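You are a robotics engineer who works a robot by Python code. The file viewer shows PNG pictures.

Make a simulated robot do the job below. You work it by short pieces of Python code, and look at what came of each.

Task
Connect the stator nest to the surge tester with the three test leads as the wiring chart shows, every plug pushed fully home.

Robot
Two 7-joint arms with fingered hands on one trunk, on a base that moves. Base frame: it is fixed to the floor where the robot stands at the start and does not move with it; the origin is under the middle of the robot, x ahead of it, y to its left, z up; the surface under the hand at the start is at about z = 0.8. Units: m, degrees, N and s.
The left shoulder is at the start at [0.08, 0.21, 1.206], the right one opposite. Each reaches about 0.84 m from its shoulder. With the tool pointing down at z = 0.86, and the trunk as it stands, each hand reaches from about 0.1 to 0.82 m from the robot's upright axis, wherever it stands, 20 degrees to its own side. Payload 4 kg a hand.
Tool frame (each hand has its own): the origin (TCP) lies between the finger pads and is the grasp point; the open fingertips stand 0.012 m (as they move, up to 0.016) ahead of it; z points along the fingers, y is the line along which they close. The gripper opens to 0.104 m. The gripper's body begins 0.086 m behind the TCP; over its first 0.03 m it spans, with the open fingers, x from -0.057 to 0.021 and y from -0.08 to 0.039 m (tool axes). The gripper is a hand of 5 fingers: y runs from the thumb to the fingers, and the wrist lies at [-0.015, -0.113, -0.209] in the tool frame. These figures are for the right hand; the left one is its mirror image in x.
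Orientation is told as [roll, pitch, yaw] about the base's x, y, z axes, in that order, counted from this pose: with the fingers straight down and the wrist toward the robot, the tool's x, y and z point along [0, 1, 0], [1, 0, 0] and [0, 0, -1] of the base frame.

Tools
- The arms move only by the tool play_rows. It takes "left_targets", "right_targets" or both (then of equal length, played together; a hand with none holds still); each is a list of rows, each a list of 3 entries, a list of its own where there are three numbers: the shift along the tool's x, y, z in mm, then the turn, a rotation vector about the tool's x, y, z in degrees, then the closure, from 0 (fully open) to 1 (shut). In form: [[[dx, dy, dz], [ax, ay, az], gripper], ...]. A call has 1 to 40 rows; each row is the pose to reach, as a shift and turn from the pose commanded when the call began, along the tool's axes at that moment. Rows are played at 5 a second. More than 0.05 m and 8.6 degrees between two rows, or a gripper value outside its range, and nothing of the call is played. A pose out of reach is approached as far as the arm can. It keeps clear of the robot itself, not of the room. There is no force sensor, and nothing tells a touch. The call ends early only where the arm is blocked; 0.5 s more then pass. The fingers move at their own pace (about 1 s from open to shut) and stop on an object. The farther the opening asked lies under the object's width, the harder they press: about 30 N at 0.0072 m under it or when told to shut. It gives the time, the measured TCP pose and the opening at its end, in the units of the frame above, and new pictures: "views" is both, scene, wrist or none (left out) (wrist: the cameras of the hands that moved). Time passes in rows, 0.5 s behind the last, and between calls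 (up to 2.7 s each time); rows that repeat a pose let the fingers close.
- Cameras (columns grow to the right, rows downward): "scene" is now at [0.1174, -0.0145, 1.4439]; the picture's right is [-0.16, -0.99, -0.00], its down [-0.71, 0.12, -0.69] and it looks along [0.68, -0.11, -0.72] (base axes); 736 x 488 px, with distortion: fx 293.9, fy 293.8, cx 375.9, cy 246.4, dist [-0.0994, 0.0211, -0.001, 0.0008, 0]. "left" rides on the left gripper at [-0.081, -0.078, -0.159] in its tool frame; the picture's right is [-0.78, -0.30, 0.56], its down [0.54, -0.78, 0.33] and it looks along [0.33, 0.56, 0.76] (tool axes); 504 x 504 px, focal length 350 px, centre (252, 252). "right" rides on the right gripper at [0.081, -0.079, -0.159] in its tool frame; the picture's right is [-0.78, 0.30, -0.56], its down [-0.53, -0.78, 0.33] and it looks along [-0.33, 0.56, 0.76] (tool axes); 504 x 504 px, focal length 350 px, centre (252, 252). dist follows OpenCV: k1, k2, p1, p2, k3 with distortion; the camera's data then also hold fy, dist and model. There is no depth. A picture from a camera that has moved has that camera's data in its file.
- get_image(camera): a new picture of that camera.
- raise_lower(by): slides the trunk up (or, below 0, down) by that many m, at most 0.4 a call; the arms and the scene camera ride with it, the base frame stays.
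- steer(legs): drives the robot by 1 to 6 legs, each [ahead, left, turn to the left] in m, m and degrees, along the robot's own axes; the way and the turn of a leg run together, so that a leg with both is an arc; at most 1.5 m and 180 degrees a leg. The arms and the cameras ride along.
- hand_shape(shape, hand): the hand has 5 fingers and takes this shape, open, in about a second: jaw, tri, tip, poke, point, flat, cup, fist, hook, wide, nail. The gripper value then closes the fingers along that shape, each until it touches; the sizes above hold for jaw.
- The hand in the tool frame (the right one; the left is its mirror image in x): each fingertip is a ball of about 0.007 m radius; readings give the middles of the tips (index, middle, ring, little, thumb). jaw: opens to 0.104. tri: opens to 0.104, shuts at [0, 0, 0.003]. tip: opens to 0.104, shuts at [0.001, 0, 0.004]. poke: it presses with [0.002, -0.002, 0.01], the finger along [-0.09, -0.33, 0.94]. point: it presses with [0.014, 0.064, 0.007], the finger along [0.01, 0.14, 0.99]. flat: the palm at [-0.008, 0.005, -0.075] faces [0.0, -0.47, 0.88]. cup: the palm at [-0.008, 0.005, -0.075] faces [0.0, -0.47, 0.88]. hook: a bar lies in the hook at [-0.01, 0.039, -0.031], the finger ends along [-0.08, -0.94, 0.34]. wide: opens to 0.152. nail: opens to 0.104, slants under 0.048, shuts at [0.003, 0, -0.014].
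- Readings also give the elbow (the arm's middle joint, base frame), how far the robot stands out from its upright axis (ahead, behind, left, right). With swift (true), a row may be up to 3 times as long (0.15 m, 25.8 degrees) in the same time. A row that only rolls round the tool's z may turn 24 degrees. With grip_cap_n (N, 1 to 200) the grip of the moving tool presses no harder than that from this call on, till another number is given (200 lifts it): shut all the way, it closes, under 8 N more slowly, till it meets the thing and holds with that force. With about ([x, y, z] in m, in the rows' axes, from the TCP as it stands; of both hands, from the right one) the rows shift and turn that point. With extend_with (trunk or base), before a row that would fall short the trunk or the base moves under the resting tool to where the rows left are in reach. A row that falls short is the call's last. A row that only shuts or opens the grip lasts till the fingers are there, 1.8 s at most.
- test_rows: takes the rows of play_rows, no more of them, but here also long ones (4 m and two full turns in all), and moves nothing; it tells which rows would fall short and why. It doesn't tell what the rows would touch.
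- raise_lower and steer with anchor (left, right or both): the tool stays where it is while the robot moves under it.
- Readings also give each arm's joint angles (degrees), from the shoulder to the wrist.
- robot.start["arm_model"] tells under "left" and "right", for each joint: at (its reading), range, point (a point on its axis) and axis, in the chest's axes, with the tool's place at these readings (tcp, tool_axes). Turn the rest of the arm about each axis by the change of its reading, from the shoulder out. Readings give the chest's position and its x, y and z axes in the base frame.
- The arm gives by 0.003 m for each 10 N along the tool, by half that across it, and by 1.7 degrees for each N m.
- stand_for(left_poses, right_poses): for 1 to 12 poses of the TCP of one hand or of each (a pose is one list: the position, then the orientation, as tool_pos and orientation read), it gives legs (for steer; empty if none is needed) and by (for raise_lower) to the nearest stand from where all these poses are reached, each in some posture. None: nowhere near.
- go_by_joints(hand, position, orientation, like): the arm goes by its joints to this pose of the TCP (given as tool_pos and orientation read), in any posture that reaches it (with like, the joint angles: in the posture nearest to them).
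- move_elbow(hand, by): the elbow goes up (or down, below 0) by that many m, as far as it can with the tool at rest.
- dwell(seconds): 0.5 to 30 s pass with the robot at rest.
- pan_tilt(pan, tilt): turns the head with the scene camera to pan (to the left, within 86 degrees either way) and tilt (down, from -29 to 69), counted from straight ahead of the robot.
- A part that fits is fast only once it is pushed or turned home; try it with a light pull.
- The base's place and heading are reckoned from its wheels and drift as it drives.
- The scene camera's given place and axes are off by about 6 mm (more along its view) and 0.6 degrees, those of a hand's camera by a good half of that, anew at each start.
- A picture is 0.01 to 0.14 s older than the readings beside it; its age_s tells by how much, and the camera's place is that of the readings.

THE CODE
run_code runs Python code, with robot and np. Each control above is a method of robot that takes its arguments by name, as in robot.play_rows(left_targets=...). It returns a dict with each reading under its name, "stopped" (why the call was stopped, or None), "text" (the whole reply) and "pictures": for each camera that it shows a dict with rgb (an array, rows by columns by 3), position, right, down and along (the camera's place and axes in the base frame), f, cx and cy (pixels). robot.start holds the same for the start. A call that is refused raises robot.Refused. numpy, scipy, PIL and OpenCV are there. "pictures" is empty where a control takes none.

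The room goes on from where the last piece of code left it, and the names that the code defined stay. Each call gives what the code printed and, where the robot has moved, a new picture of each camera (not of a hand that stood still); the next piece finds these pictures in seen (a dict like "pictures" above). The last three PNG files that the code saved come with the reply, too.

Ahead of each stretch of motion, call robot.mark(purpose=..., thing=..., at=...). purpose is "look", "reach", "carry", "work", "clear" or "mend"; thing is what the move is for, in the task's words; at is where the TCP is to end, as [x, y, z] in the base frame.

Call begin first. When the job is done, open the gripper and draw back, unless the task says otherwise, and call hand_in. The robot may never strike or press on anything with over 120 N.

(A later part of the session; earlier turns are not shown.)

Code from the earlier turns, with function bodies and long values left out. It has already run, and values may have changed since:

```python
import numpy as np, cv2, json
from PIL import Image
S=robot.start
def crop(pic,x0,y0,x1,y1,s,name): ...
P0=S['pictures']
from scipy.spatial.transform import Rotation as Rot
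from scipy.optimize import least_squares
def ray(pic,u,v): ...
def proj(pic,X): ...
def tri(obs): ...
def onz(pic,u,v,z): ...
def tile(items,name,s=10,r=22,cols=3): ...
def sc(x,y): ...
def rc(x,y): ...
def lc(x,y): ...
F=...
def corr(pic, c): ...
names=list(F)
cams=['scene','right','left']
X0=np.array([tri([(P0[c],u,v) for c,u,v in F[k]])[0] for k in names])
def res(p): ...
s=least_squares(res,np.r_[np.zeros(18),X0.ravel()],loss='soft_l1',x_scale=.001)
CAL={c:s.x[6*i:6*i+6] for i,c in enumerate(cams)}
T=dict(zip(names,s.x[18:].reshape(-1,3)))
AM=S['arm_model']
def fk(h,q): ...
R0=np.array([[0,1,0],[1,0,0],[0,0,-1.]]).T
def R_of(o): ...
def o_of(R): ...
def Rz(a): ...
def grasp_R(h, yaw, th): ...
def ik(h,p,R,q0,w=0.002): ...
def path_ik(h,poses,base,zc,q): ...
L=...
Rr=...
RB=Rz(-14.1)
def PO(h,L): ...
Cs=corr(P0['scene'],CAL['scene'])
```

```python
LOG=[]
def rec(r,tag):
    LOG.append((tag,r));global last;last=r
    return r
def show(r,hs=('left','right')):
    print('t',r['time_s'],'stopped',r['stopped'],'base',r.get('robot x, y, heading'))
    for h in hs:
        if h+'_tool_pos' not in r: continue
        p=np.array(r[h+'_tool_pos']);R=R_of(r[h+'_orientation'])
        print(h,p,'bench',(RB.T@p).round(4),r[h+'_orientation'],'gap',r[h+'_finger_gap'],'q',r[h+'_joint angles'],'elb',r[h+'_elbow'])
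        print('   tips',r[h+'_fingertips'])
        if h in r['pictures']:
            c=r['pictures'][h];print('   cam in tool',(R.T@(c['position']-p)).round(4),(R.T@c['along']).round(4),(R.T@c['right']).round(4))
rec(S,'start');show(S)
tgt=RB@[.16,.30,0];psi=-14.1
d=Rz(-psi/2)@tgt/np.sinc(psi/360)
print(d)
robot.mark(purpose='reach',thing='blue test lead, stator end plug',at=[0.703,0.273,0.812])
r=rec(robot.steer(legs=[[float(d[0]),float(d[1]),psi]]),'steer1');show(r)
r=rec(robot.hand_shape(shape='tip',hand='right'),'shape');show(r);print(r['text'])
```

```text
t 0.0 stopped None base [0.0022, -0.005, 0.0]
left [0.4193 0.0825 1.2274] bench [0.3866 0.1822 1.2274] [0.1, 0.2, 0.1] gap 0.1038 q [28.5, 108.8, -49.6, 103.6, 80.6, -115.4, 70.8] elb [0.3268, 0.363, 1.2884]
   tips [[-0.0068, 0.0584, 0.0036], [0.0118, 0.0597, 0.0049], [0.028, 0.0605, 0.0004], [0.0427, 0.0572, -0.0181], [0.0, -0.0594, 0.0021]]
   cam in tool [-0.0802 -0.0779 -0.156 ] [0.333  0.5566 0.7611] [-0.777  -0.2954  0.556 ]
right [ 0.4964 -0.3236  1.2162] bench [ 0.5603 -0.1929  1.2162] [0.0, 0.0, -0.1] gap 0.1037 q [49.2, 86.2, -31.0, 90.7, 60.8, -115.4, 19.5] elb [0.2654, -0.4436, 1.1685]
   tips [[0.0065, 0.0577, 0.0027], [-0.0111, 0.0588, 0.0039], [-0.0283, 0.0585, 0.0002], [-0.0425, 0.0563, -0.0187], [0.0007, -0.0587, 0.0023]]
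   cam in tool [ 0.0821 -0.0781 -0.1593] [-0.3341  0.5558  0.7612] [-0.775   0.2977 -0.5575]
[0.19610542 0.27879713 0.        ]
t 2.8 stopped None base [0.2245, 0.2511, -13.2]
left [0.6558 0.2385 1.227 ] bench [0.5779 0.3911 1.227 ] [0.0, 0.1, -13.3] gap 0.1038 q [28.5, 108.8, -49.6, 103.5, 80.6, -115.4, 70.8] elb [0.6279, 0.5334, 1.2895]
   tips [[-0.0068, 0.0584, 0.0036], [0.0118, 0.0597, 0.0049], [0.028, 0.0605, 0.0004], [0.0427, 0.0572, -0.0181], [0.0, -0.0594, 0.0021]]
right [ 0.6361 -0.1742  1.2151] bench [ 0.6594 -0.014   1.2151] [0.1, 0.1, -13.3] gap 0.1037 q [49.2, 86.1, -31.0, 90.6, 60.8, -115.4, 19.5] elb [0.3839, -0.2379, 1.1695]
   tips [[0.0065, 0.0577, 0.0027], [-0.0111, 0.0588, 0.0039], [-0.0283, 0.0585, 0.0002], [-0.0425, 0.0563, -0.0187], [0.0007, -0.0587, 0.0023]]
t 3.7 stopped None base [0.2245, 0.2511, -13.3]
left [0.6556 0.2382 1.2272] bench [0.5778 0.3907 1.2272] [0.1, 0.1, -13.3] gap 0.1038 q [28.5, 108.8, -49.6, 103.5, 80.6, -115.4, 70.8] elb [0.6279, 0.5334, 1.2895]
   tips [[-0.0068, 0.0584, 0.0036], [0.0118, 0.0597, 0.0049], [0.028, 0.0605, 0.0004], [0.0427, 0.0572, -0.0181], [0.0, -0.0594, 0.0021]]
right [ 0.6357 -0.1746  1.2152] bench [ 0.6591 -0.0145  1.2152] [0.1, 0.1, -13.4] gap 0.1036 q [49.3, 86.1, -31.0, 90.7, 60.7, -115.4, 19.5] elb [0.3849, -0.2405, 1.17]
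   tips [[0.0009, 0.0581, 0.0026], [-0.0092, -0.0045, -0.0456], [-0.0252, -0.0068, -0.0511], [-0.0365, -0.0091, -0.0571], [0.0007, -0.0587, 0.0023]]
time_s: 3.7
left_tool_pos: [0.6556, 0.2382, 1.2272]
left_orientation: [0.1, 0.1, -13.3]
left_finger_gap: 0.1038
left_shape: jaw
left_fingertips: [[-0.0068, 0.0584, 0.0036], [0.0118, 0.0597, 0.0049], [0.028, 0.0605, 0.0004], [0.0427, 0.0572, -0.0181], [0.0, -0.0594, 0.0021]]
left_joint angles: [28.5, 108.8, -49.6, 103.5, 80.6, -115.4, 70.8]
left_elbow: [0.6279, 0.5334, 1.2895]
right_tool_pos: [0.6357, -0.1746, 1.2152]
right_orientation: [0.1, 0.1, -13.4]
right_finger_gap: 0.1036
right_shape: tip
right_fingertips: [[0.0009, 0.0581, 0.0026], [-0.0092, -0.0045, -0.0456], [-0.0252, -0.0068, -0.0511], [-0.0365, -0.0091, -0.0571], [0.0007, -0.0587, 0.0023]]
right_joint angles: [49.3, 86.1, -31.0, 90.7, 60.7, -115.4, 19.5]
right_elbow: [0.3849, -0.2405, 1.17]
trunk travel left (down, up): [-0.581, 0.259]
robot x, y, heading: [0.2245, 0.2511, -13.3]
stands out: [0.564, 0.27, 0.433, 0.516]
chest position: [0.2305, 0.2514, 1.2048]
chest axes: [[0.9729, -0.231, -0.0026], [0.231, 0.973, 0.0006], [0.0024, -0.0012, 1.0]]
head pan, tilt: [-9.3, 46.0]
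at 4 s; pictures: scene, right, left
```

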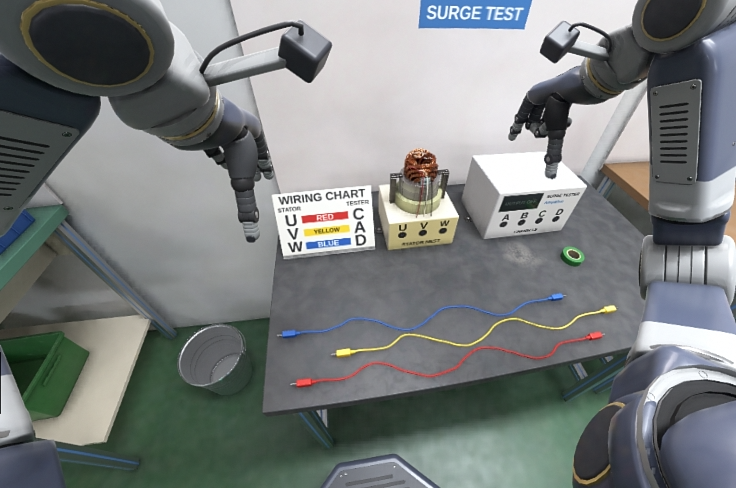

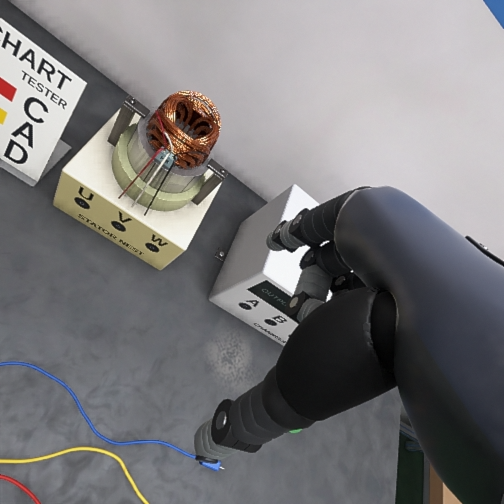

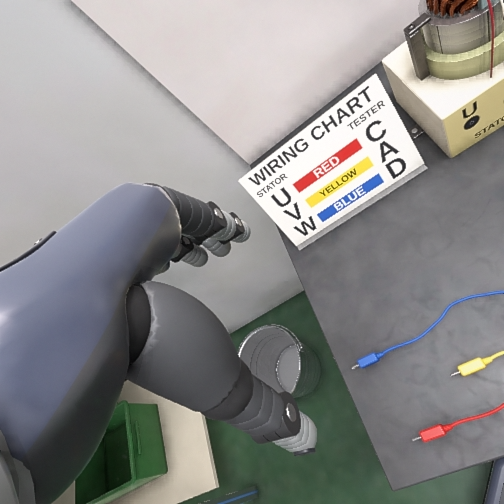

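```python
import time
P1=dict(seen)
for c in('scene','left','right'):
    C=corr(P1[c],CAL[c])
    print(c,{k:proj(C,T[k]).round(1).tolist() for k in('blueL','yelL','redL','U','W')})
from scipy.spatial.transform import Slerp
from scipy.interpolate import CubicSpline,PchipInterpolator
def pose(h,r=None):
    r=r or last;return np.array(r[h+'_tool_pos']),R_of(r[h+'_orientation'])
GR={'left':0.,'right':0.}
def mkrows(h,way,n=None,vmax=.04,wmax=7.0,ref=None,ease=True):
    """way: list of (p,R,g) in base frame; smooth path through them"""
    p0,Rr=ref or pose(h)
    P=np.array([p0]+[w[0] for w in way]);Rs=Rot.from_matrix(np.array([Rr]+[w[1] for w in way]));G=np.array([GR[h]]+[w[2] for w in way])
    seg=np.maximum(np.maximum(np.linalg.norm(np.diff(P,axis=0),axis=1)/vmax,np.degrees((Rs[:-1].inv()*Rs[1:]).magnitude())/wmax),1e-3)
    s=np.r_[0,np.cumsum(seg)];sp=PchipInterpolator(s,P) if len(P)>2 else (lambda u:np.array([np.interp(u,s,P[:,i]) for i in range(3)]).T)
    sl=Slerp(s,Rs)
    N=n or max(1,int(np.ceil(s[-1]*(1.2 if ease else 1))))
    while True:
        u=np.arange(1,N+1)/N
        if ease: u=u-0.5*np.sin(2*np.pi*u)/(2*np.pi)*np.clip(1-0,0,1)*0.6
        u=np.clip(u*s[-1],0,s[-1]);pp=sp(u);RR=sl(u);gg=np.interp(u,s,G)
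        dp=np.linalg.norm(np.diff(np.vstack([p0,pp]),axis=0),axis=1).max()
        al=Rot.concatenate([Rs[0],RR]);dr=np.degrees((al[:-1].inv()*al[1:]).magnitude()).max()
        if dp<.0495 and dr<8.5 or n: break
        N+=1
    return [[(Rr.T@(p-p0)*1000).round(2).tolist(),np.degrees((Rs[0].inv()*R).as_rotvec()).round(3).tolist(),float(round(g,4))] for p,R,g in zip(pp,RR,gg)]
def play(tag,views='both',**kw):
    a={}
    for h in('left','right'):
        if h in kw: a[h+'_targets']=kw.pop(h);GR[h]=a[h+'_targets'][-1][2]
    r=rec(robot.play_rows(views=views,**a,**kw),tag);show(r,[h for h in('left','right') if h+'_targets' in a]);return r
B=lambda n,t,z:RB@np.array([n,t,z])
TH=32
Robs=RB@Rz(-78)@Rot.from_euler('y',-14,degrees=True).as_matrix()@R0
pobs=B(.68,.60,.90)
wl=[(B(.62,.56,1.12),RB@Rz(-40)@Rot.from_euler('y',-7,degrees=True).as_matrix()@R0,0),(pobs,Robs,0)]
Rg=grasp_R('right',76,TH)
wr=[(B(.62,.2,1.02),grasp_R('right',76,TH*.6),.35),(T['blueL']+B(0,-.035,.085),Rg,.6)]
rr=mkrows('right',wr,n=18);rl=mkrows('left',wl,n=18)
print(robot.test_rows(left_targets=rl,right_targets=rr)['text'])
p,R=pose('left');c=P1['left'];Cl=dict(c);M=Robs@R.T
Cl['position']=pobs+M@(c['position']-p)
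for k in('right','down','along'):Cl[k]=M@c[k]
print(RB.T@Cl['position'],{k:proj(Cl,T[k]).round(1).tolist() for k in('blueL','yelL','redL','U','W')})
```

```text
scene {'blueL': [291.7, 333.1], 'yelL': [345.5, 352.3], 'redL': [306.4, 382.0], 'U': [404.8, 235.1], 'W': [445.3, 230.8]}
left {'blueL': [370.8, 357.7], 'yelL': [474.0, 364.8], 'redL': [435.1, 430.4], 'U': [476.5, 120.4], 'W': [562.1, 64.4]}
right {'blueL': [-384.2, 205.5], 'yelL': [-296.8, 328.6], 'redL': [-525.7, 338.4], 'U': [86.3, 207.3], 'W': [155.8, 251.0]}
every row is in reach
left fingertips at the last pose, as now bent (base frame): [[0.796, 0.361, 0.911], [0.813, 0.359, 0.91], [0.83, 0.358, 0.914], [0.845, 0.365, 0.932], [0.806, 0.474, 0.884]]
right fingertips at the last pose, as now bent (base frame): [[0.75, 0.228, 0.897], [0.682, 0.21, 0.933], [0.675, 0.194, 0.93], [0.67, 0.182, 0.928], [0.636, 0.255, 0.897]]
[0.57692289 0.69614693 1.03435735] {'blueL': [370.3, 171.9], 'yelL': [404.5, 69.5], 'redL': [500.1, 74.1], 'U': [192.2, 104.7], 'W': [199.5, 73.8]}
at 4 s; pictures: scene
```

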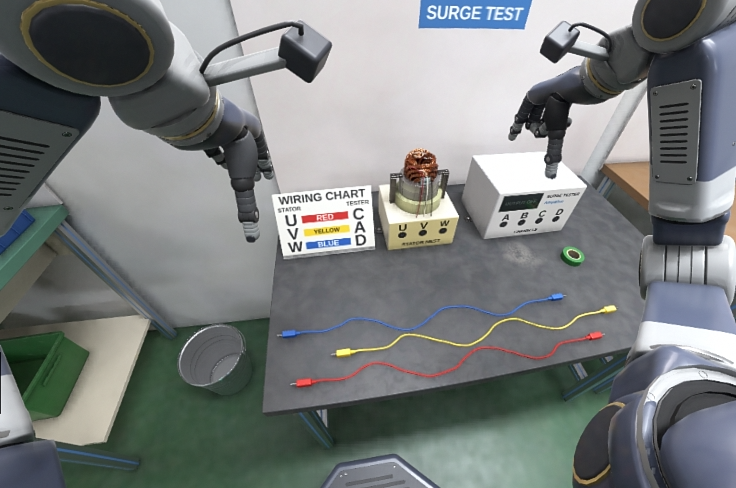

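```python
robot.mark(purpose='reach',thing='blue test lead, stator end plug',at=[0.703,0.273,0.812])
r=play('blueL_above',left=rl,right=rr)
```

```text
t 8.6 stopped None base [0.2245, 0.2511, -13.3]
left [0.805  0.4178 0.9009] bench [0.679  0.6013 0.9009] [-0.1, -14.0, -92.0] gap 0.1038 q [54.6, 56.8, -56.5, 58.4, 95.5, -92.0, -83.8] elb [0.5279, 0.6158, 1.0326]
   tips [[-0.0068, 0.0584, 0.0036], [0.0118, 0.0597, 0.0049], [0.028, 0.0605, 0.0004], [0.0427, 0.0572, -0.0181], [0.0, -0.0594, 0.0021]]
   cam in tool [-0.0836 -0.0784 -0.157 ] [0.3359 0.555  0.7611] [-0.7762 -0.2947  0.5575]
right [0.6944 0.2412 0.9008] bench [0.6147 0.4031 0.9008] [32.0, -0.1, -13.9] gap 0.0421 q [21.8, 40.9, -81.1, 102.5, 14.3, -66.2, 83.5] elb [0.4032, -0.0956, 0.9754]
   tips [[-0.0004, 0.027, 0.0034], [-0.0089, -0.0037, -0.0467], [-0.0251, -0.0073, -0.0551], [-0.0373, -0.0086, -0.0618], [0.0005, -0.029, 0.0026]]
   cam in tool [ 0.0811 -0.0788 -0.1575] [-0.3353  0.5546  0.7616] [-0.7761  0.2957 -0.5571]
at 9 s; pictures: scene, right, left
```

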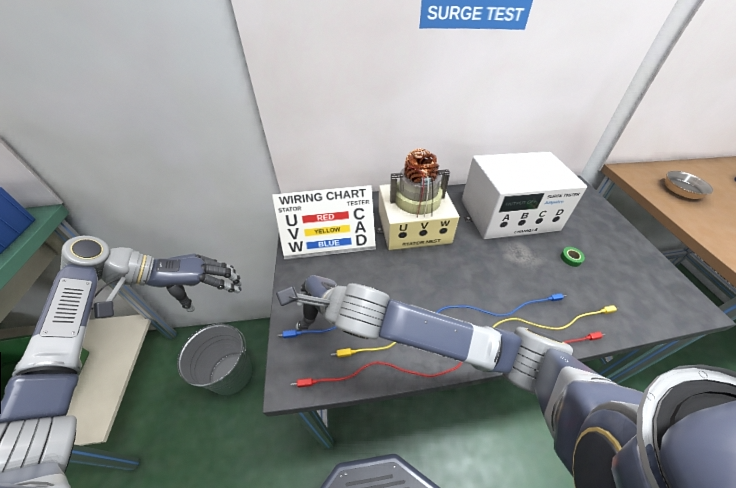

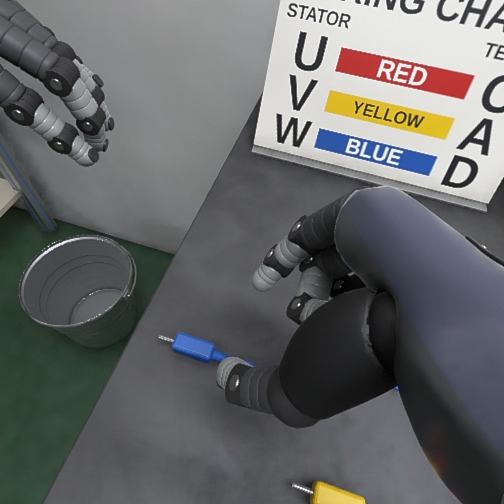

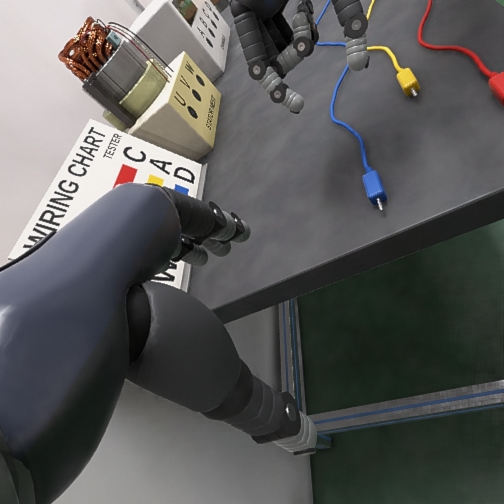

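```python
P2=dict(last['pictures'])
tile([(P2['right'],192,347),(P2['left'],373,187),(P2['right'],325,480),(P2['left'],408,82)],'a.png',s=8,r=40,cols=2)
for h in('left','right'):
  for tag,r in LOG:
    p,R=pose(h,r);a,Bm,_=fk(h,np.array(r[h+'_joint angles']));CA=np.array(r['chest axes']).T
    print(h,tag,((p-CA@a-np.array(r['chest position']))*1000).round(1),np.degrees(Rot.from_matrix((CA@Bm)@R.T).as_rotvec()).round(2),r['chest position'],r['trunk travel left (down, up)'])
for h in('left','right'):
    p,R=pose(h,LOG[2][1]);c=P1[h];print(h,(R.T@(c['position']-p)).round(4),(R.T@c['along']).round(4),(R.T@c['right']).round(4))
print(P1['scene']['position'],P2['scene']['position'],LOG[1][1]['pictures']['scene']['position'])
```

```text
left start [ 3.7 -2.   0.1] [-0.04 -0.23 -0.08] [0.0026, -0.0011, 1.2049] [-0.581, 0.259]
left steer1 [ 3.1 -1.  -0.3] [-0.02 -0.07  0.04] [0.2308, 0.2516, 1.2048] [-0.581, 0.259]
left shape [ 3.2 -1.1 -0.2] [-0.11 -0.06  0.03] [0.2305, 0.2514, 1.2048] [-0.581, 0.259]
left blueL_above [ 3.6 -1.4 -1. ] [-0.04 -0.12  0.04] [0.2304, 0.2547, 1.2053] [-0.581, 0.259]
right start [ 3.5 -1.8 -0.8] [-0.03 -0.16  0.22] [0.0026, -0.0011, 1.2049] [-0.581, 0.259]
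right steer1 [ 2.1 -0.3 -1.1] [-0.03 -0.13  0.02] [0.2308, 0.2516, 1.2048] [-0.581, 0.259]
right shape [ 2.5  0.3 -1.2] [-0.15 -0.2  -0.03] [0.2305, 0.2514, 1.2048] [-0.581, 0.259]
right blueL_above [ 3.4 -2.   0.1] [-0.11 -0.1   0.04] [0.2304, 0.2547, 1.2053] [-0.581, 0.259]
left [-0.0808 -0.0795 -0.1583] [0.3333 0.5544 0.7626] [-0.777  -0.2966  0.5552]
right [ 0.0799 -0.0776 -0.1597] [-0.3332  0.5566  0.761 ] [-0.7759  0.2967 -0.5567]
[0.338  0.2126 1.444 ] [0.3385 0.2148 1.444 ] [0.3383 0.2128 1.4439]
at 9 s; pictures: a.png
```

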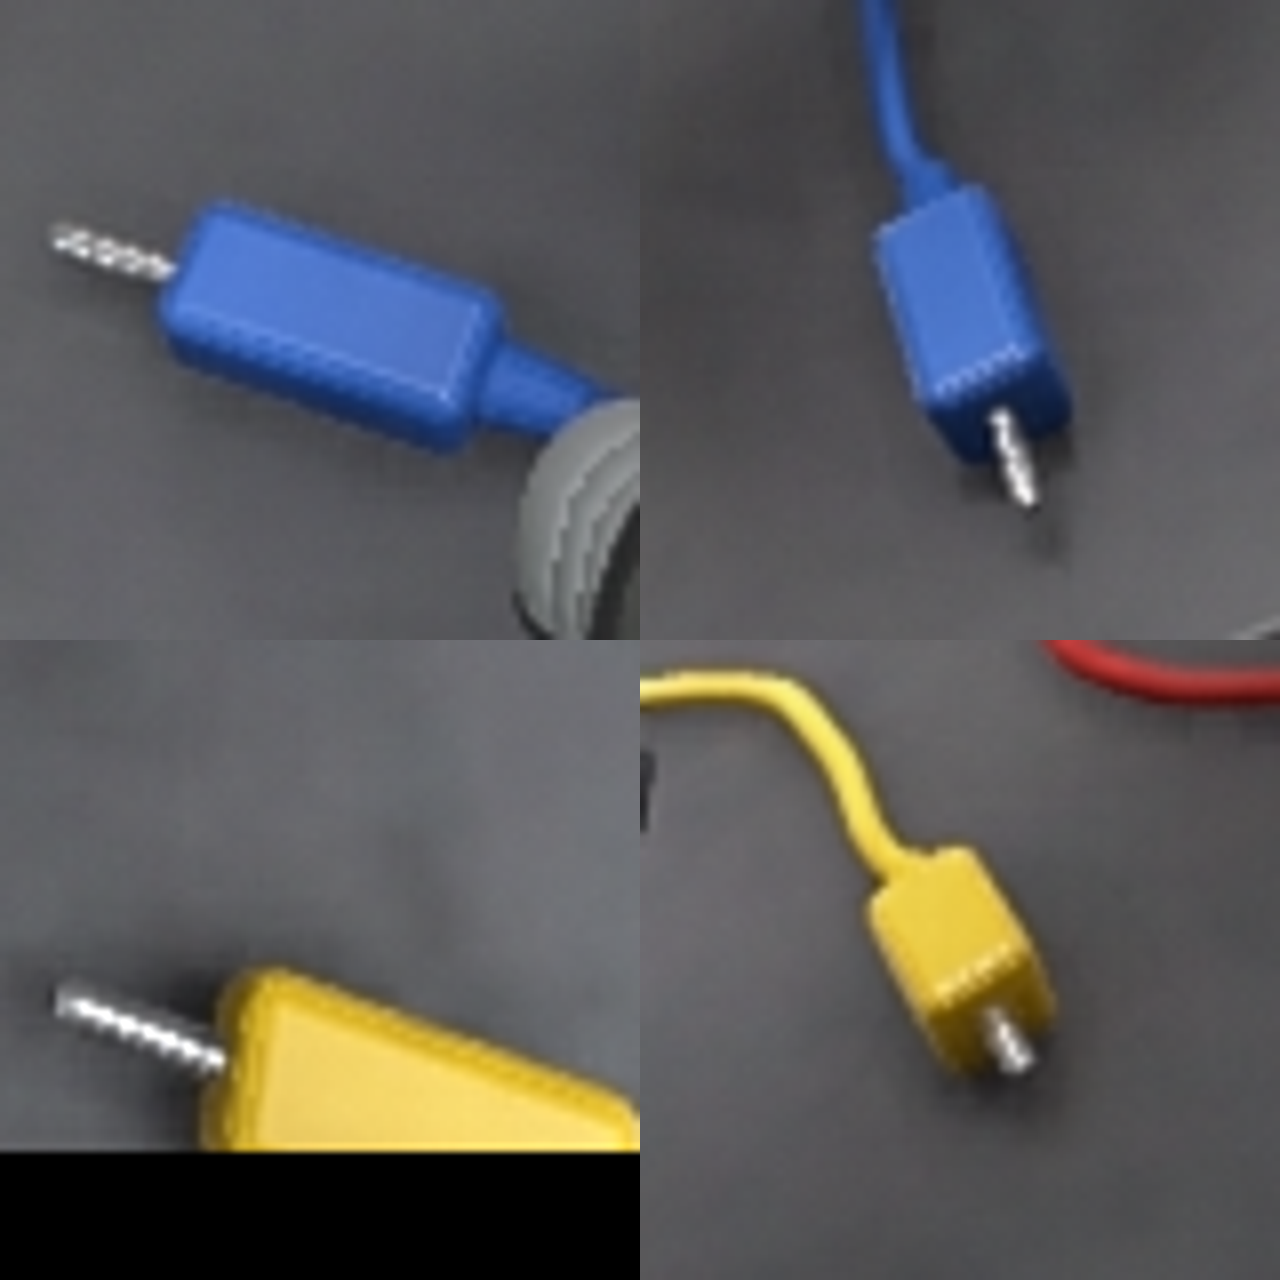

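```python
from scipy.ndimage import map_coordinates,gaussian_filter
from scipy.spatial import ConvexHull
def orth(M):
    U_,_,Vt=np.linalg.svd(M);return U_@Vt
al=np.array([-.334,.5557,.7613]);ri=np.array([-.7757,.2967,-.557])
MOUNT={'right':(np.array([.081,-.0785,-.159]),orth(np.array([ri,np.cross(al,ri),al]).T))}
al2=al*[-1,1,1];ri2=ri*[1,-1,-1]
MOUNT['left']=(np.array([-.081,-.0785,-.159]),orth(np.array([ri2,np.cross(al2,ri2),al2]).T))
SH={}
def addshot(name,cam,pic,r,stand):
    d=dict(cam=cam,pic=pic,stand=stand,pts={},socks={},plugs={})
    if cam=='scene': d['p']=np.array(pic['position']);d['R']=orth(np.array([pic['right'],pic['down'],pic['along']]).T)
    else: d['p'],d['R']=pose(cam,r)
    SH[name]=d;PAR.setdefault('n_'+name,np.zeros(6));return d
PAR={'m_'+c:CAL[c].copy() for c in cams}
PAR['st0']=np.zeros(3);PAR['st1']=np.zeros(3)
def standT(s,P=None):
    v=(P or PAR)['st%d'%s];return Rz(np.degrees(v[2]))@RB.T,np.array([v[0],v[1],0.])   # reckoned -> bench
def toolof(name,P=None):
    P=P or PAR;d=SH[name];A,b=standT(d['stand'],P);nz=P['n_'+name]
    return A@d['p']+b+nz[:3],Rot.from_rotvec(nz[3:]).as_matrix()@A@d['R']
def camof(name,P=None):
    P=P or PAR;d=SH[name];p,R=toolof(name,P);c=P['m_'+d['cam']]
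    if d['cam']!='scene':
        mp,mR=MOUNT[d['cam']];p=p+R@mp;R=R@mR
    p=p+R@c[:3];R=R@Rot.from_rotvec(c[3:]).as_matrix()
    q={k:d['pic'][k] for k in('f','cx','cy','fy','dist','rgb') if k in d['pic']};q['position']=p;q['right'],q['down'],q['along']=R.T
    return q
for c in cams: addshot(c[0]+'0',c,P0[c],S,0)
for c in cams: addshot(c[0]+'1',c,P1[c],LOG[2][1],1)
for c in cams: addshot(c[0]+'2',c,P2[c],LOG[3][1],1)
for k,o in F.items():
    if k in 'UVWABCD' or k[-1] in 'LR' : continue
    PAR['x_'+k]=RB.T@T[k]
    for c,u,v in o: SH[c[0]+'0']['pts'][k]=(u,v,.6)
# boxes: n,t of first socket, z, yaw, spacing
PAR['nest']=np.r_[RB.T@T['U'],0,.06];PAR['test']=np.r_[RB.T@T['A'],0,.06]
def sock(k,P=None):
    P=P or PAR;b=P['nest' if k in 'UVW' else 'test'];i='UVW'.index(k) if k in 'UVW' else 'ABCD'.index(k)
    R=Rz(np.degrees(b[3]));return b[:3]-R[:,1]*b[4]*i,R
def samp(img,uv): return map_coordinates(img,[uv[...,1]-.5,uv[...,0]-.5],order=1,mode='nearest')
def ellc(pts):
    e=cv2.fitEllipse(pts.astype(np.float32));return np.array(e[0]),e
RS=.012
def meas_sock(name,k,search=6,verbose=False):
    C=camof(name);X,R=sock(k);g=C['rgb'].astype(float).mean(2)
    a=np.linspace(0,2*np.pi,48,endpoint=False);dirs=np.outer(np.cos(a),R[:,1])+np.outer(np.sin(a),R[:,2])
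    ring=lambda r:proj(C,X+dirs*r)
    c0=proj(C,X);i1=np.vstack([ring(RS*.5),ring(RS*.8)]);o1=ring(RS*1.25)
    best=max(((samp(g,o1+[dx,dy]).mean()-samp(g,i1+[dx,dy]).mean(),dx,dy) for dx in np.arange(-search,search+.1,.5) for dy in np.arange(-search,search+.1,.5)))
    off=np.array(best[1:]);mod=ring(RS)
    for it in range(3):
        lo=np.median(samp(g,ring(RS*.6)+off));hi=np.percentile(samp(g,ring(RS*1.45)+off),70)
        rs=np.linspace(.5,1.5,61)*RS;uv=np.array([ring(r)+off for r in rs]);v=samp(g,uv);th=(lo+hi)/2;pts=[];mm=[]
        for j in range(len(a)):
            i=np.argmax(v[:,j]>th)
            if i>0: w=(th-v[i-1,j])/(v[i,j]-v[i-1,j]);pts.append(uv[i-1,j]*(1-w)+uv[i,j]*w);mm.append(j)
        pts=np.array(pts);mm=np.array(mm)
        tg=np.roll(mod,-1,0)-np.roll(mod,1,0);nr=np.c_[tg[:,1],-tg[:,0]];nr/=np.linalg.norm(nr,axis=1)[:,None];nr*=np.sign(((mod-c0)*nr).sum(1))[:,None]
        e=((pts-mod[mm])*nr[mm]).sum(1);A=np.c_[nr[mm],np.ones(len(mm))]
        s=least_squares(lambda x:A@x-e,np.r_[off,0],loss='cauchy',f_scale=.2);off=s.x[:2]
    SH[name]['socks'][k]=(*(c0+off),.2)
    if verbose: print(name,k,(c0+off).round(2),'off',off.round(2),'grow',s.x[2].round(2),'rms',np.sqrt(np.median(s.fun**2)).round(2),len(mm))
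for n,ks in dict(s0='UVWABCD',r0='UVWABCD',l0='UVW',s1='UVWABCD',r1='UVWAB',l1='U',s2='UVWABCD',l2='UVW').items():
    for k in ks: meas_sock(n,k,search=8 if n[0]!='s' else 4,verbose=True)
crop(P1['scene'],250,130,650,420,3.4,'a.png');crop(P1['right'],0,0,330,400,3,'b.png');crop(P2['left'],40,0,300,220,5,'c.png')
```

```text
s0 U [361.96 202.54] off [-0.    0.09] grow -0.03 rms 0.05 48
s0 V [380.82 203.62] off [-0.07  0.16] grow -0.11 rms 0.03 48
s0 W [399.8  204.71] off [-0.15  0.18] grow -0.1 rms 0.04 48
s0 A [460.37 208.52] off [0.02 0.07] grow -0.11 rms 0.05 48
s0 B [479.5  209.75] off [0.02 0.09] grow -0.14 rms 0.07 48
s0 C [498.55 211.02] off [0.05 0.14] grow -0.1 rms 0.05 48
s0 D [517.35 212.35] off [-0.03  0.23] grow -0.04 rms 0.05 48
r0 U [ 85.2  101.48] off [0.86 0.7 ] grow -0.21 rms 0.05 48
r0 V [112.43 129.59] off [0.5  0.61] grow -0.19 rms 0.06 48
r0 W [138.6 156.6] off [0.16 0.51] grow -0.23 rms 0.06 48
r0 A [215.63 236.23] off [0.33 0.75] grow -0.19 rms 0.08 48
r0 B [238.31 259.56] off [0.31 0.88] grow -0.25 rms 0.06 48
r0 C [260.03 282.07] off [0.13 1.01] grow -0.19 rms 0.05 48
r0 D [281.09 303.81] off [0.02 1.13] grow -0.18 rms 0.06 48
l0 U [365.48 105.63] off [ 0.12 -0.3 ] grow -0.18 rms 0.08 48
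l0 V [398.18  88.21] off [ 0.15 -0.26] grow -0.17 rms 0.05 48
l0 W [433.87  69.26] off [ 0.14 -0.14] grow -0.18 rms 0.04 48
s1 U [402.26 235.14] off [-2.55  0.07] grow -0.1 rms 0.04 48
s1 V [422.85 232.93] off [-2.56  0.01] grow -0.07 rms 0.04 48
s1 W [442.93 230.81] off [-2.65 -0.01] grow -0.13 rms 0.03 48
s1 A [503.46 224.46] off [-2.44 -0.46] grow -0.12 rms 0.08 48
s1 B [521.56 222.54] off [-2.35 -0.5 ] grow -0.08 rms 0.03 48
s1 C [538.88 220.75] off [-2.5  -0.49] grow -0.01 rms 0.06 48
s1 D [555.78 218.98] off [-2.5  -0.51] grow -0.08 rms 0.04 48
r1 U [ 82.12 203.33] off [-5.14 -3.33] grow -0.14 rms 0.09 48
r1 V [118.53 226.32] off [-4.83 -3.16] grow -0.12 rms 0.07 48
r1 W [152.25 247.61] off [-4.66 -3.08] grow -0.18 rms 0.05 48
r1 A [245.15 306.33] off [-3.18 -2.83] grow -0.13 rms 0.05 48
r1 B [270.68 322.49] off [-3.06 -2.7 ] grow -0.15 rms 0.07 48
l1 U [471.67 122.67] off [-5.76  1.59] grow -0.22 rms 0.04 48
s2 U [402.69 235.13] off [-2.58  0.03] grow -0.07 rms 0.05 48
s2 V [423.25 232.95] off [-2.6  -0.02] grow -0.07 rms 0.05 48
s2 W [443.35 230.87] off [-2.65 -0.02] grow -0.13 rms 0.04 48
s2 A [503.75 224.6 ] off [-2.48 -0.47] grow -0.14 rms 0.07 48
s2 B [521.84 222.73] off [-2.38 -0.49] grow -0.09 rms 0.06 48
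s2 C [539.19 220.96] off [-2.45 -0.48] grow -0.06 rms 0.05 48
s2 D [556.07 219.18] off [-2.44 -0.53] grow -0.06 rms 0.05 48
l2 U [192.6  112.37] off [-1.39  5.83] grow -0.1 rms 0.07 48
l2 V [196.65  95.35] off [-1.25  5.28] grow -0.1 rms 0.04 48
l2 W [200.31  80.52] off [-1.06  5.07] grow -0.06 rms 0.03 48
at 9 s; pictures: a.png, b.png, c.png
```

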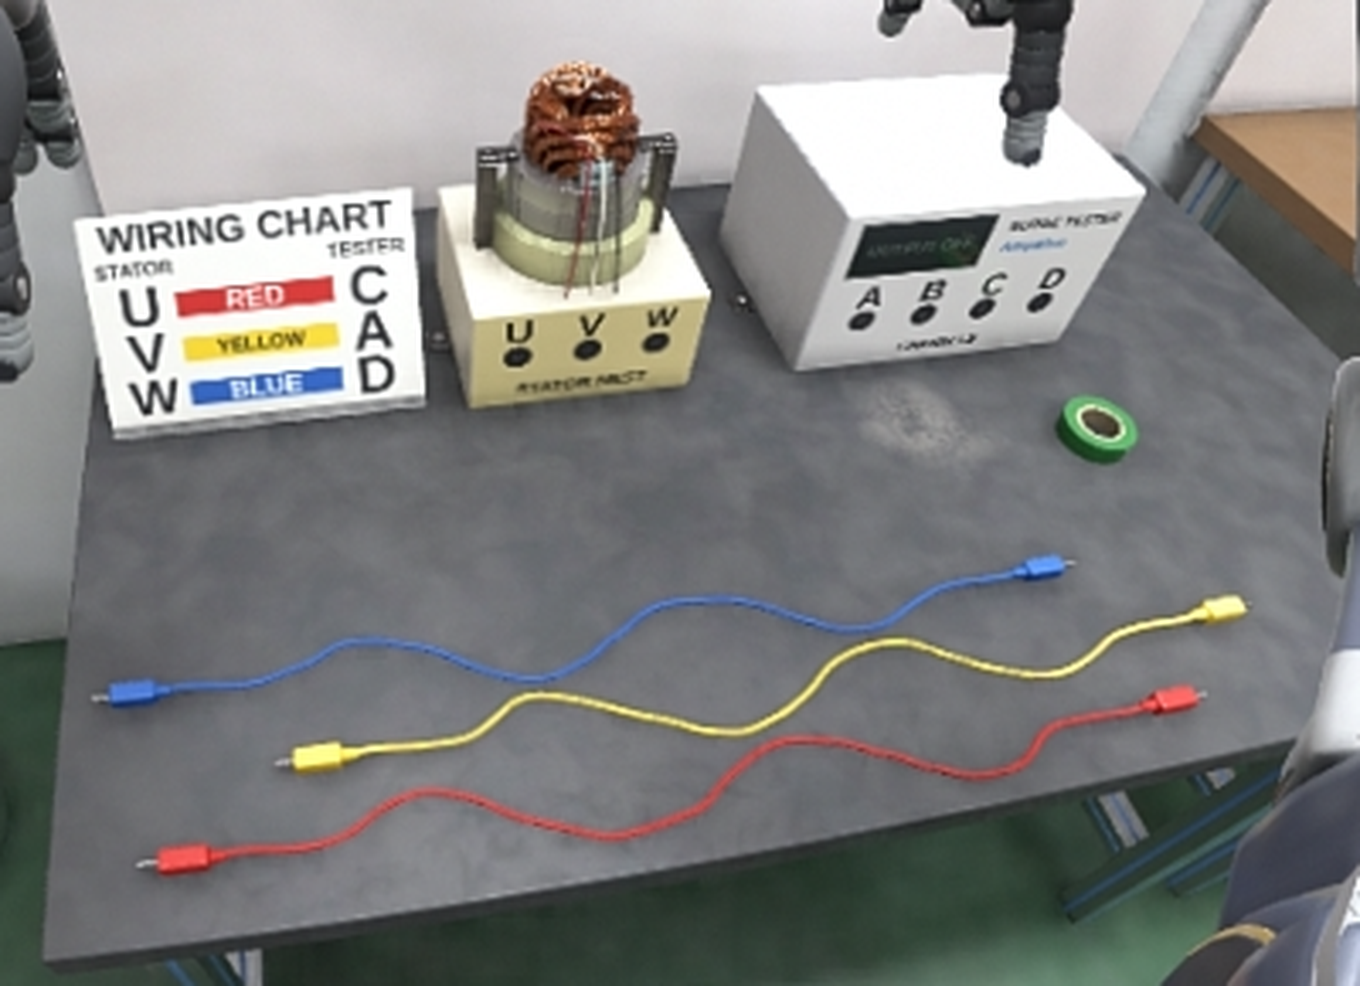

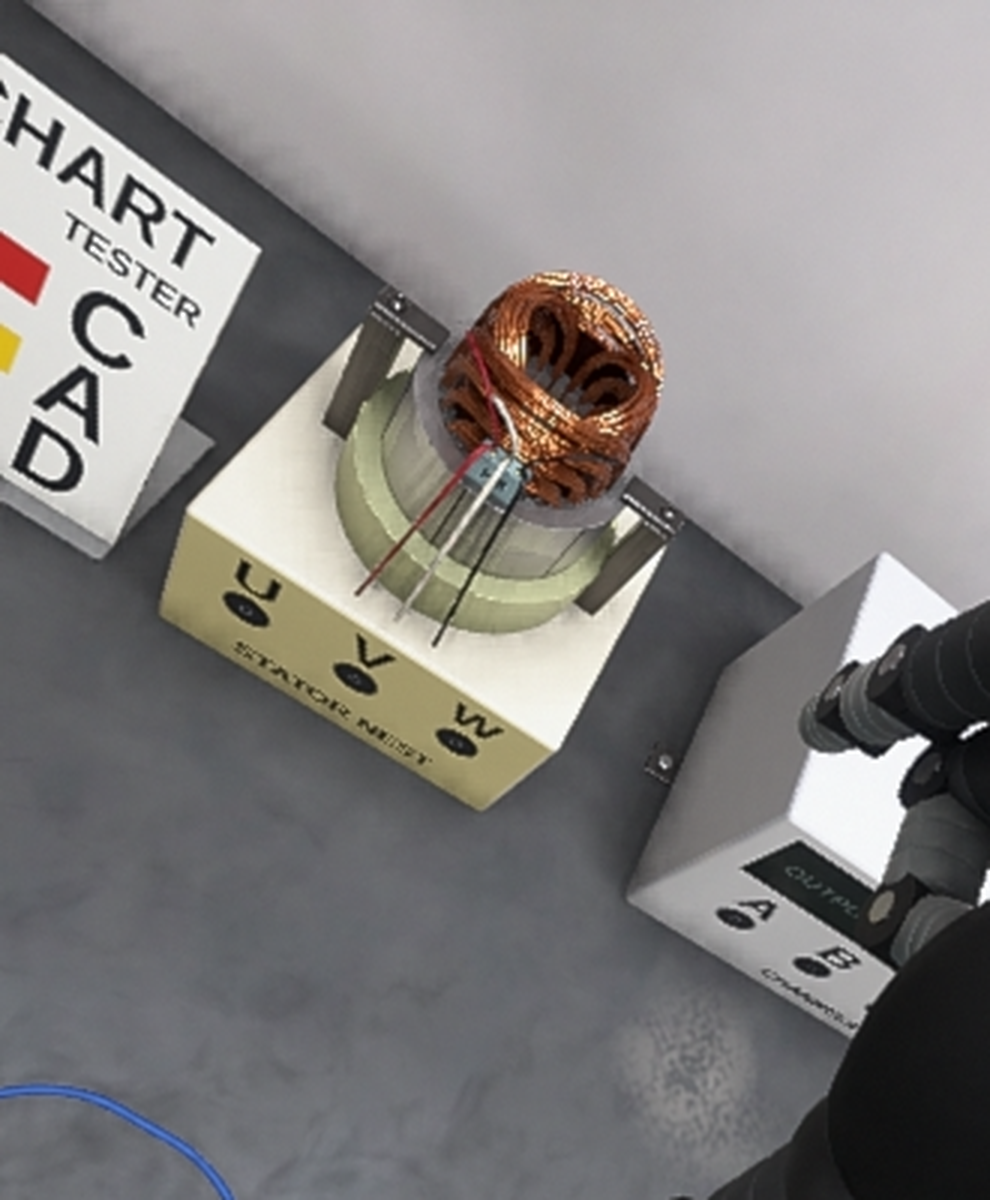

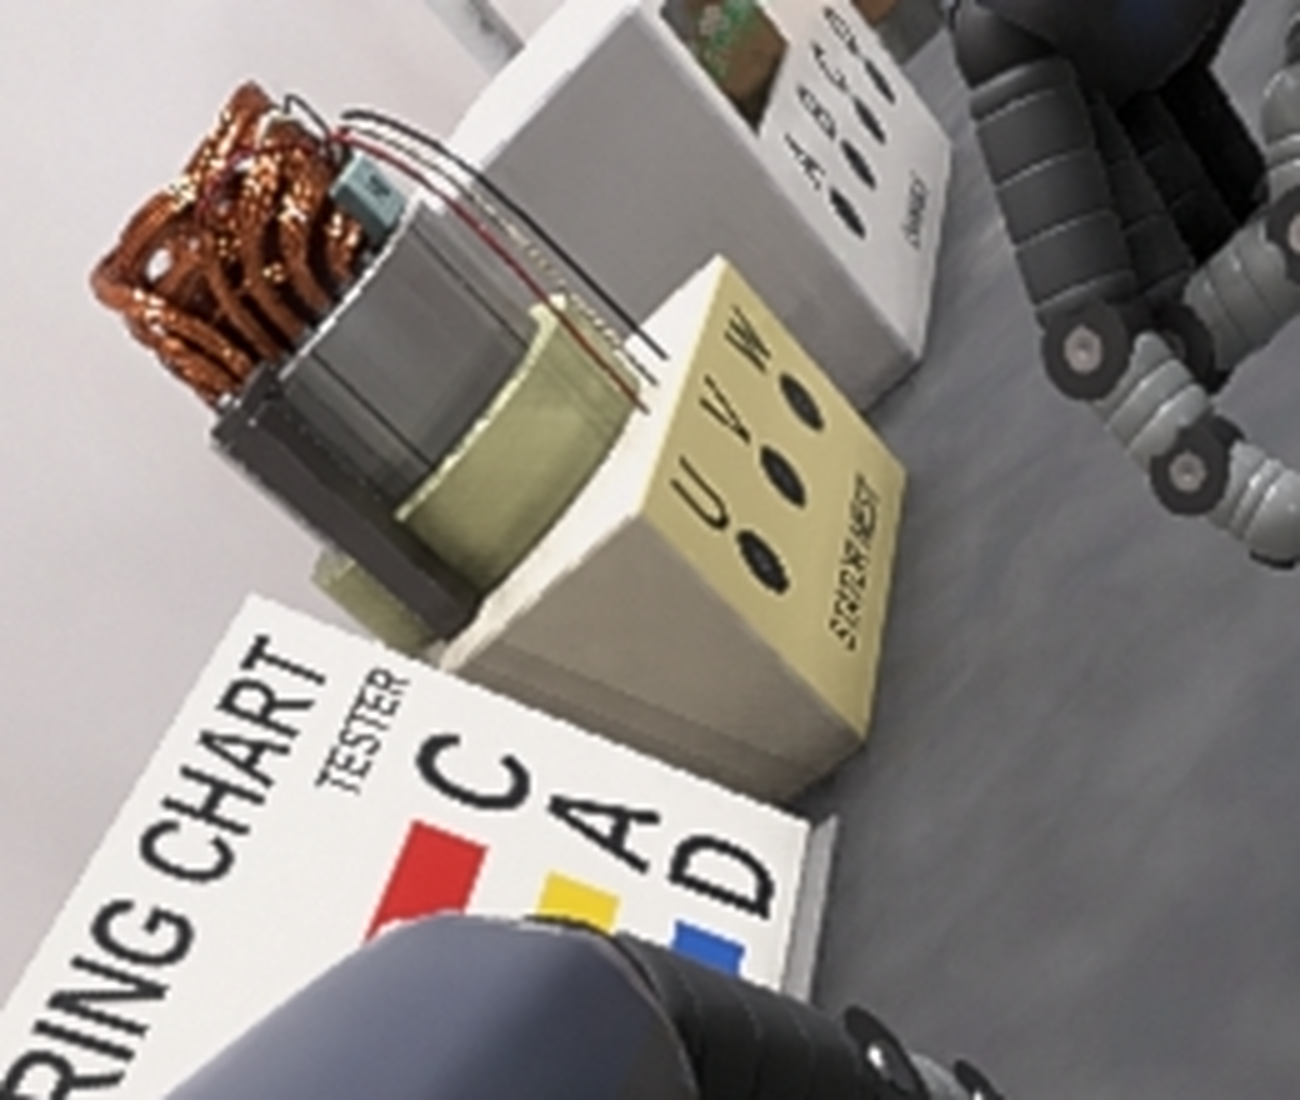

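```python
PAR['dim']=np.array([.031,.018,.013,.0025,.014]);PAR['zt']=np.array([.803]);PAR['grow']=np.zeros(1)
PL={}   # plug state -> kind
def newlying(k,n,t,yaw): PL[k]=('lying',);PAR['p_'+k]=np.array([n,t,np.radians(yaw)])
def plugpose(k,name=None,P=None):
    P=P or PAR;v=P['p_'+k]
    if PL[k][0]=='lying': return np.array([v[0],v[1],P['zt'][0]+P['dim'][2]/2]),Rz(np.degrees(v[2]))
    if PL[k][0]=='free': return v[:3],Rot.from_rotvec(v[3:]).as_matrix()
    if PL[k][0]=='held':   # in tool frame of the shot PL[k][1][name]
        p,R=toolof(PL[k][1].get(name,name),P);return p+R@v[:3],R@PL[k][2]@Rot.from_rotvec(v[3:]).as_matrix()
CO=np.array([[a,b,c] for a in(-1,1) for b in(-1,1) for c in(-1,1)],float)
ED=np.array([(i,j) for i in range(8) for j in range(i) if np.abs(CO[i]-CO[j]).sum()==2])
SP=np.random.RandomState(0).randn(400,3);SP/=np.linalg.norm(SP,axis=1)[:,None]
def rays(C,uv):
    fx=C['f'];fy=C.get('fy',fx)
    if 'dist' in C: p=cv2.undistortPointsIter(uv.reshape(-1,1,2).astype(float),np.array([[fx,0,C['cx']],[0,fy,C['cy']],[0,0,1.]]),np.array(C['dist']),None,None,(3,50,1e-9))[:,0]
    else: p=(uv-[C['cx'],C['cy']])/fx
    d=np.c_[p,np.ones(len(p))];return d/np.linalg.norm(d,axis=1)[:,None]
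def silh(C,X,R,dim,step=1.):
    c=X+(CO*(dim[:3]/2-dim[3]))@R.T;uv=proj(C,(c[:,None]+SP*dim[3]).reshape(-1,3));h=uv[ConvexHull(uv).vertices];h=np.vstack([h,h[:1]])
    s=np.r_[0,np.cumsum(np.linalg.norm(np.diff(h,axis=0),axis=1))];u=np.arange(0,s[-1],step)
    f=lambda u:np.c_[np.interp(u%s[-1],s,h[:,0]),np.interp(u%s[-1],s,h[:,1])]
    q=f(u);tg=f(u+.7)-f(u-.7);nr=np.c_[tg[:,1],-tg[:,0]];nr/=np.linalg.norm(nr,axis=1)[:,None];nr*=np.sign(((q-q.mean(0))*nr).sum(1))[:,None]
    return q,nr
def segd(q,a,b):
    u=np.clip((q-a)@(b-a)/((b-a)@(b-a)),0,1);return np.linalg.norm(q-a-np.outer(u,b-a),axis=1)
def chroma(rgb,col):
    r,g,b=[rgb[...,i].astype(float) for i in range(3)]
    return {'b':b-(r+g)/2,'r':r-(g+b)/2,'y':(r+g)/2-b}[col]
def meas_plug(name,k,search=0,excl=(),step=1.5,w=3.):
    C=camof(name);X,R=plugpose(k,name);dim=PAR['dim'];q,nr=silh(C,X,R,dim,step);ch=chroma(C['rgb'],k[0]);off=np.zeros(2)
    if search:
        off=np.array(max(((samp(ch,q-nr*1.5+[dx,dy]).mean()-samp(ch,q+nr*1.5+[dx,dy]).mean(),dx,dy) for dx in np.arange(-search,search+.1,1.) for dy in np.arange(-search,search+.1,1.)))[1:])
    px=C['f']/((X-C['position'])@C['along']);ax=lambda s:proj(C,X+R[:,0]*s)
    ok=(segd(q,ax(-dim[0]/2),ax(-dim[0]/2-.02))>.005*px+1)&(segd(q,ax(dim[0]/2),ax(dim[0]/2+.014))>.002*px+1)
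    q=q+off;H_,W_=ch.shape;ok&=(q[:,0]>4)&(q[:,0]<W_-4)&(q[:,1]>4)&(q[:,1]<H_-4)
    for (u,v,r) in excl: ok&=np.linalg.norm(q-[u,v],axis=1)>r
    w=min(w,max(2,.004*px));s=np.arange(-w,w+.01,.2);out=[]
    for a,b in zip(q[ok],nr[ok]):
        for it in range(2):
            v=samp(ch,a+np.outer(s,b));hi=v[:len(s)//4].mean();lo=v[-3:].mean()
            if hi-lo<25: a=None;break
            th=(hi+lo)/2;i=np.where((v[:-1]>=th)&(v[1:]<th))[0]
            if not len(i): a=None;break
            i=i[-1];a=a+b*(s[i]+.2*(v[i]-th)/(v[i]-v[i+1]))
        if a is not None: out.append(a)
    out=np.array(out);SH[name]['plugs'][k]=dict(uv=out,d=rays(C,out),tip=SH[name]['plugs'].get(k,{}).get('tip'))
    return len(out),off
def plugres(C,X,R,dim,o,grow=0):
    Rc=np.array([C['right'],C['down'],C['along']]);c=(X+(CO*(dim[:3]/2-dim[3]))@R.T-C['position'])@Rc.T;d=o['d']
    a=c[ED[:,0]];e=c[ED[:,1]]-a
    ap=a[None]-(d@a.T)[...,None]*d[:,None];ep=e[None]-(d@e.T)[...,None]*d[:,None]
    u=np.clip(-(ap*ep).sum(2)/(ep*ep).sum(2),0,1);ds=np.linalg.norm(ap+u[...,None]*ep,axis=2).min(1)
    r=((ds-dim[3])*C['f']/c[:,2].mean()-grow)/.6
    if o.get('tip') is not None: r=np.r_[r,(proj(C,X+R[:,0]*(dim[0]/2+dim[4]))-o['tip'])/.4]
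    return r
def shotres(name,P):
    d=SH[name];C=camof(name,P);r=[P['n_'+name]/np.r_[[.0005]*3,[np.radians(.08)]*3]*(0.5 if d['cam']=='scene' else 1)*d.get('w',1)]
    for k,(u,v,s) in d['pts'].items(): r.append((proj(C,P['x_'+k])-[u,v])/s)
    for k,(u,v,s) in d['socks'].items(): r.append((proj(C,sock(k,P)[0])-[u,v])/s)
    for k,o in d['plugs'].items(): r.append(plugres(C,*plugpose(k,name,P),P['dim'],o,P['grow'][0]))
    return np.concatenate(r)
def shotdeps(name):
    d=SH[name];s={'n_'+name,'m_'+d['cam'],'st%d'%d['stand']}|{'x_'+k for k in d['pts']}
    if d['socks']: s|={'nest','test'}
    for k in d['plugs']:
        s|={'p_'+k,'dim','zt','grow'}
        if PL[k][0]=='held': s|={'n_'+PL[k][1].get(name,name)}
    return s
EXTRA=[]
def priors(P):
    r=[P['m_scene']/np.r_[.004,.004,.006,[np.radians(.45)]*3]]+[P['m_'+h]/np.r_[[.0022]*3,[np.radians(.25)]*3] for h in('left','right')]
    r+=[P['st0']/1e-5,P['grow']/.3,(P['dim']-[.031,.018,.013,.0025,.014])/.003]+[P[k]/[.02,.02,.03] for k in P if k[:2]=='st']
    X=lambda k:P['x_'+k]
    r.append(np.array([X(k)[2]-P['zt'][0] for k in['nest_bl','nest_br','test_bl','test_br','tcorner','chart_br','chart_bl']])/.0012)
    for a,b in(('nest_tl','nest_bl'),('nest_tr','nest_br'),('test_tl','test_bl')): r.append((X(a)-X(b))[:2]/.0007)
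    r.append(np.array([P['nest'][4]-P['test'][4]])/.0001)
    for f in EXTRA: r.append(np.atleast_1d(f(P)))
    return np.concatenate(r)
def solve(free=None,iters=8,shots=None):
    keys=[k for k in PAR if (free is None or k in free)];idx={};n=0
    for k in keys: idx[k]=n;n+=len(PAR[k])
    blocks=[(lambda P,s=s:shotres(s,P),shotdeps(s),True) for s in (shots or SH)]+[(priors,{k for k in PAR if k[:2]!='n_' or k in PRI_N},False)]
    for it in range(iters):
        Hh=np.eye(n)*1e-2;g=np.zeros(n);cost=0
        for f,dep,rob in blocks:
            ks=[k for k in dep if k in idx]
            if not ks: continue
            r=f(PAR);cols=[];J=[]
            for k in ks:
                for i in range(len(PAR[k])):
                    PAR[k][i]+=1e-6;J.append((f(PAR)-r)/1e-6);PAR[k][i]-=1e-6;cols.append(idx[k]+i)
            J=np.array(J).T;w=np.ones(len(r))
            if rob: w[6:]=1/np.sqrt(1+(r[6:]/1.5)**2) if it<iters//2 else 1/(1+(r[6:]/2)**2)
            Hh[np.ix_(cols,cols)]+=J.T@(J*w[:,None]);g[cols]+=J.T@(r*w);cost+=(r*r*w).sum()
        dx=-np.linalg.solve(Hh,g)
        for k in keys: PAR[k]=PAR[k]+dx[idx[k]:idx[k]+len(PAR[k])]
    global COV,IDX;COV=np.linalg.inv(Hh);IDX=idx
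    return cost
PRI_N=set()
def rep(*ks):
    for k in ks:
        sd=np.sqrt(np.diag(COV)[IDX[k]:IDX[k]+len(PAR[k])]) if k in IDX else 0*PAR[k]
        print(k,(PAR[k]*1000).round(1),'+-',(sd*1000).round(1))
def overlay(items,fn,s=8,r=40,cols=2):
    ims=[]
    for name,k in items:
        C=camof(name);X,R=plugpose(k,name);dim=PAR['dim'];c=proj(C,X+R[:,0]*.008).round().astype(int)-r
        im=np.array(Image.fromarray(C['rgb'].astype(np.uint8)).crop((c[0],c[1],c[0]+2*r,c[1]+2*r)).resize((2*r*s,2*r*s),Image.BICUBIC))
        f=lambda p:tuple(((p-c)*s).round().astype(int).tolist())
        q,_=silh(C,X,R,dim);cv2.polylines(im,[np.array([f(p) for p in q])],True,(0,255,0),1)
        if k in SH[name]['plugs']:
            for p in SH[name]['plugs'][k]['uv']: cv2.circle(im,f(p),2,(255,0,255),-1)
        cv2.circle(im,f(proj(C,X+R[:,0]*(dim[0]/2+dim[4]))),4,(255,0,0),1);cv2.circle(im,f(proj(C,X+R[:,0]*(dim[0]/2))),3,(255,255,0),1)
        for kk in 'UVWABCD': cv2.drawMarker(im,f(proj(C,sock(kk)[0])),(0,255,255),cv2.MARKER_CROSS,10)
        cv2.putText(im,'%s %s %d,%d'%(name,k,c[0],c[1]),(4,14),0,.5,(255,255,255),1);ims.append(im)
    while len(ims)%cols: ims.append(0*ims[0])
    Image.fromarray(np.vstack([np.hstack(ims[i:i+cols]) for i in range(0,len(ims),cols)])).save(fn)
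for k in list(PAR):
    if k.endswith('tip'):
        del PAR[k]
for d in SH.values(): d['pts']={k:v for k,v in d['pts'].items() if not k.endswith('tip')}
for k,(x,y) in dict(nest_bl=(471,409),nest_br=(691,385),nest_tl=(473,318),nest_tr=(711,289),test_bl=(798,370),test_br=(1058,341),test_tl=(849,216),test_tlb=(757,88),chart_br=(425,407),chart_tr=(412,188),chart_bl=(113,437),tcorner=(45,960),tape=(1101,423),bolt=(741,299)).items(): SH['s1']['pts'][k]=(250+x/3.4,130+y/3.4,.6)
for k,(x,y) in dict(nest_bl=(160,611),nest_br=(482,811),nest_tl=(187,510),nest_tr=(556,750),test_bl=(627,899),test_tl=(791,820),test_tlb=(884,550),chart_tr=(262,250),chart_br=(98,561),bolt=(664,761)).items(): SH['r1']['pts'][k]=(x/3,y/3,.6)
for k,(x,y) in dict(nest_bl=(866,742),nest_br=(906,470),nest_tl=(638,512),nest_tr=(721,254),test_bl=(920,358),chart_tr=(247,594)).items(): SH['l2']['pts'][k]=(40+x/5,y/5,.6)
print(solve())
for k in('blueL','yelL','redL','blueR','yelR','redR'):
    x=RB.T@T[k];newlying(k,x[0],x[1],90 if k[-1]=='L' else -90)
OBS=[('r2','blueL'),('l2','blueL'),('l2','yelL'),('l1','blueL'),('l1','yelL'),('l1','redL'),('l0','blueL'),('l0','yelL'),('l0','redL'),('r0','blueR'),('r0','yelR'),('r0','redR')]+[(s,k) for s in('s0','s1') for k in PL]
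for rnd in range(3):
    for n,k in OBS: a=meas_plug(n,k,search=7 if rnd==0 else 0)
    print(solve())
rep('m_scene','m_right','m_left','st1','nest','test','dim','zt','grow',*['p_'+k for k in PL])
overlay(OBS[:6],'a.png',s=6,cols=3)
```

```text
46.46514278975748
139.85780574628663
135.80130311054316
121.14500486810789
m_scene [-1.2  3.8  0.4 -7.2 -0.9  1. ] +- [1.7 2.  1.4 2.6 2.5 2.2]
m_right [-3.  -1.   4.6  0.   3.   1.8] +- [1.  1.4 1.2 2.7 2.2 1.8]
m_left [-0.8 -1.8  1.5 -1.1 -1.4  1.7] +- [1.2 1.2 1.1 1.7 1.7 1.9]
st1 [-1.7 -0.2 -8.2] +- [1.  1.4 1.4]
nest [851.1 122.2 859.3  -8.5  60. ] +- [1.2 1.3 1.9 3.1 0.2]
test [ 848.5 -188.   859.1   -8.4   60. ] +- [1.6 1.7 2.  3.3 0.2]
dim [31.4 15.7  9.6  0.4 14. ] +- [0.3 0.2 0.3 0.1 3. ]
zt [802.7] +- [1.9]
grow [20.8] +- [66.5]
p_blueL [ 619.1  441.  1560.4] +- [1.1 1.1 6.2]
p_yelL [ 555.3  318.4 1569.8] +- [1.  1.  8.1]
p_redL [ 500.5  406.8 1550.8] +- [ 1.   1.1 12.7]
p_blueR [  609.5  -247.5 -1578.2] +- [ 1.3  1.7 17.4]
p_yelR [  548.9  -371.8 -1573.9] +- [ 1.5  1.9 14.4]
p_redR [  489.5  -282.2 -1567.3] +- [ 1.4  1.7 13.4]
at 9 s; pictures: a.png
```

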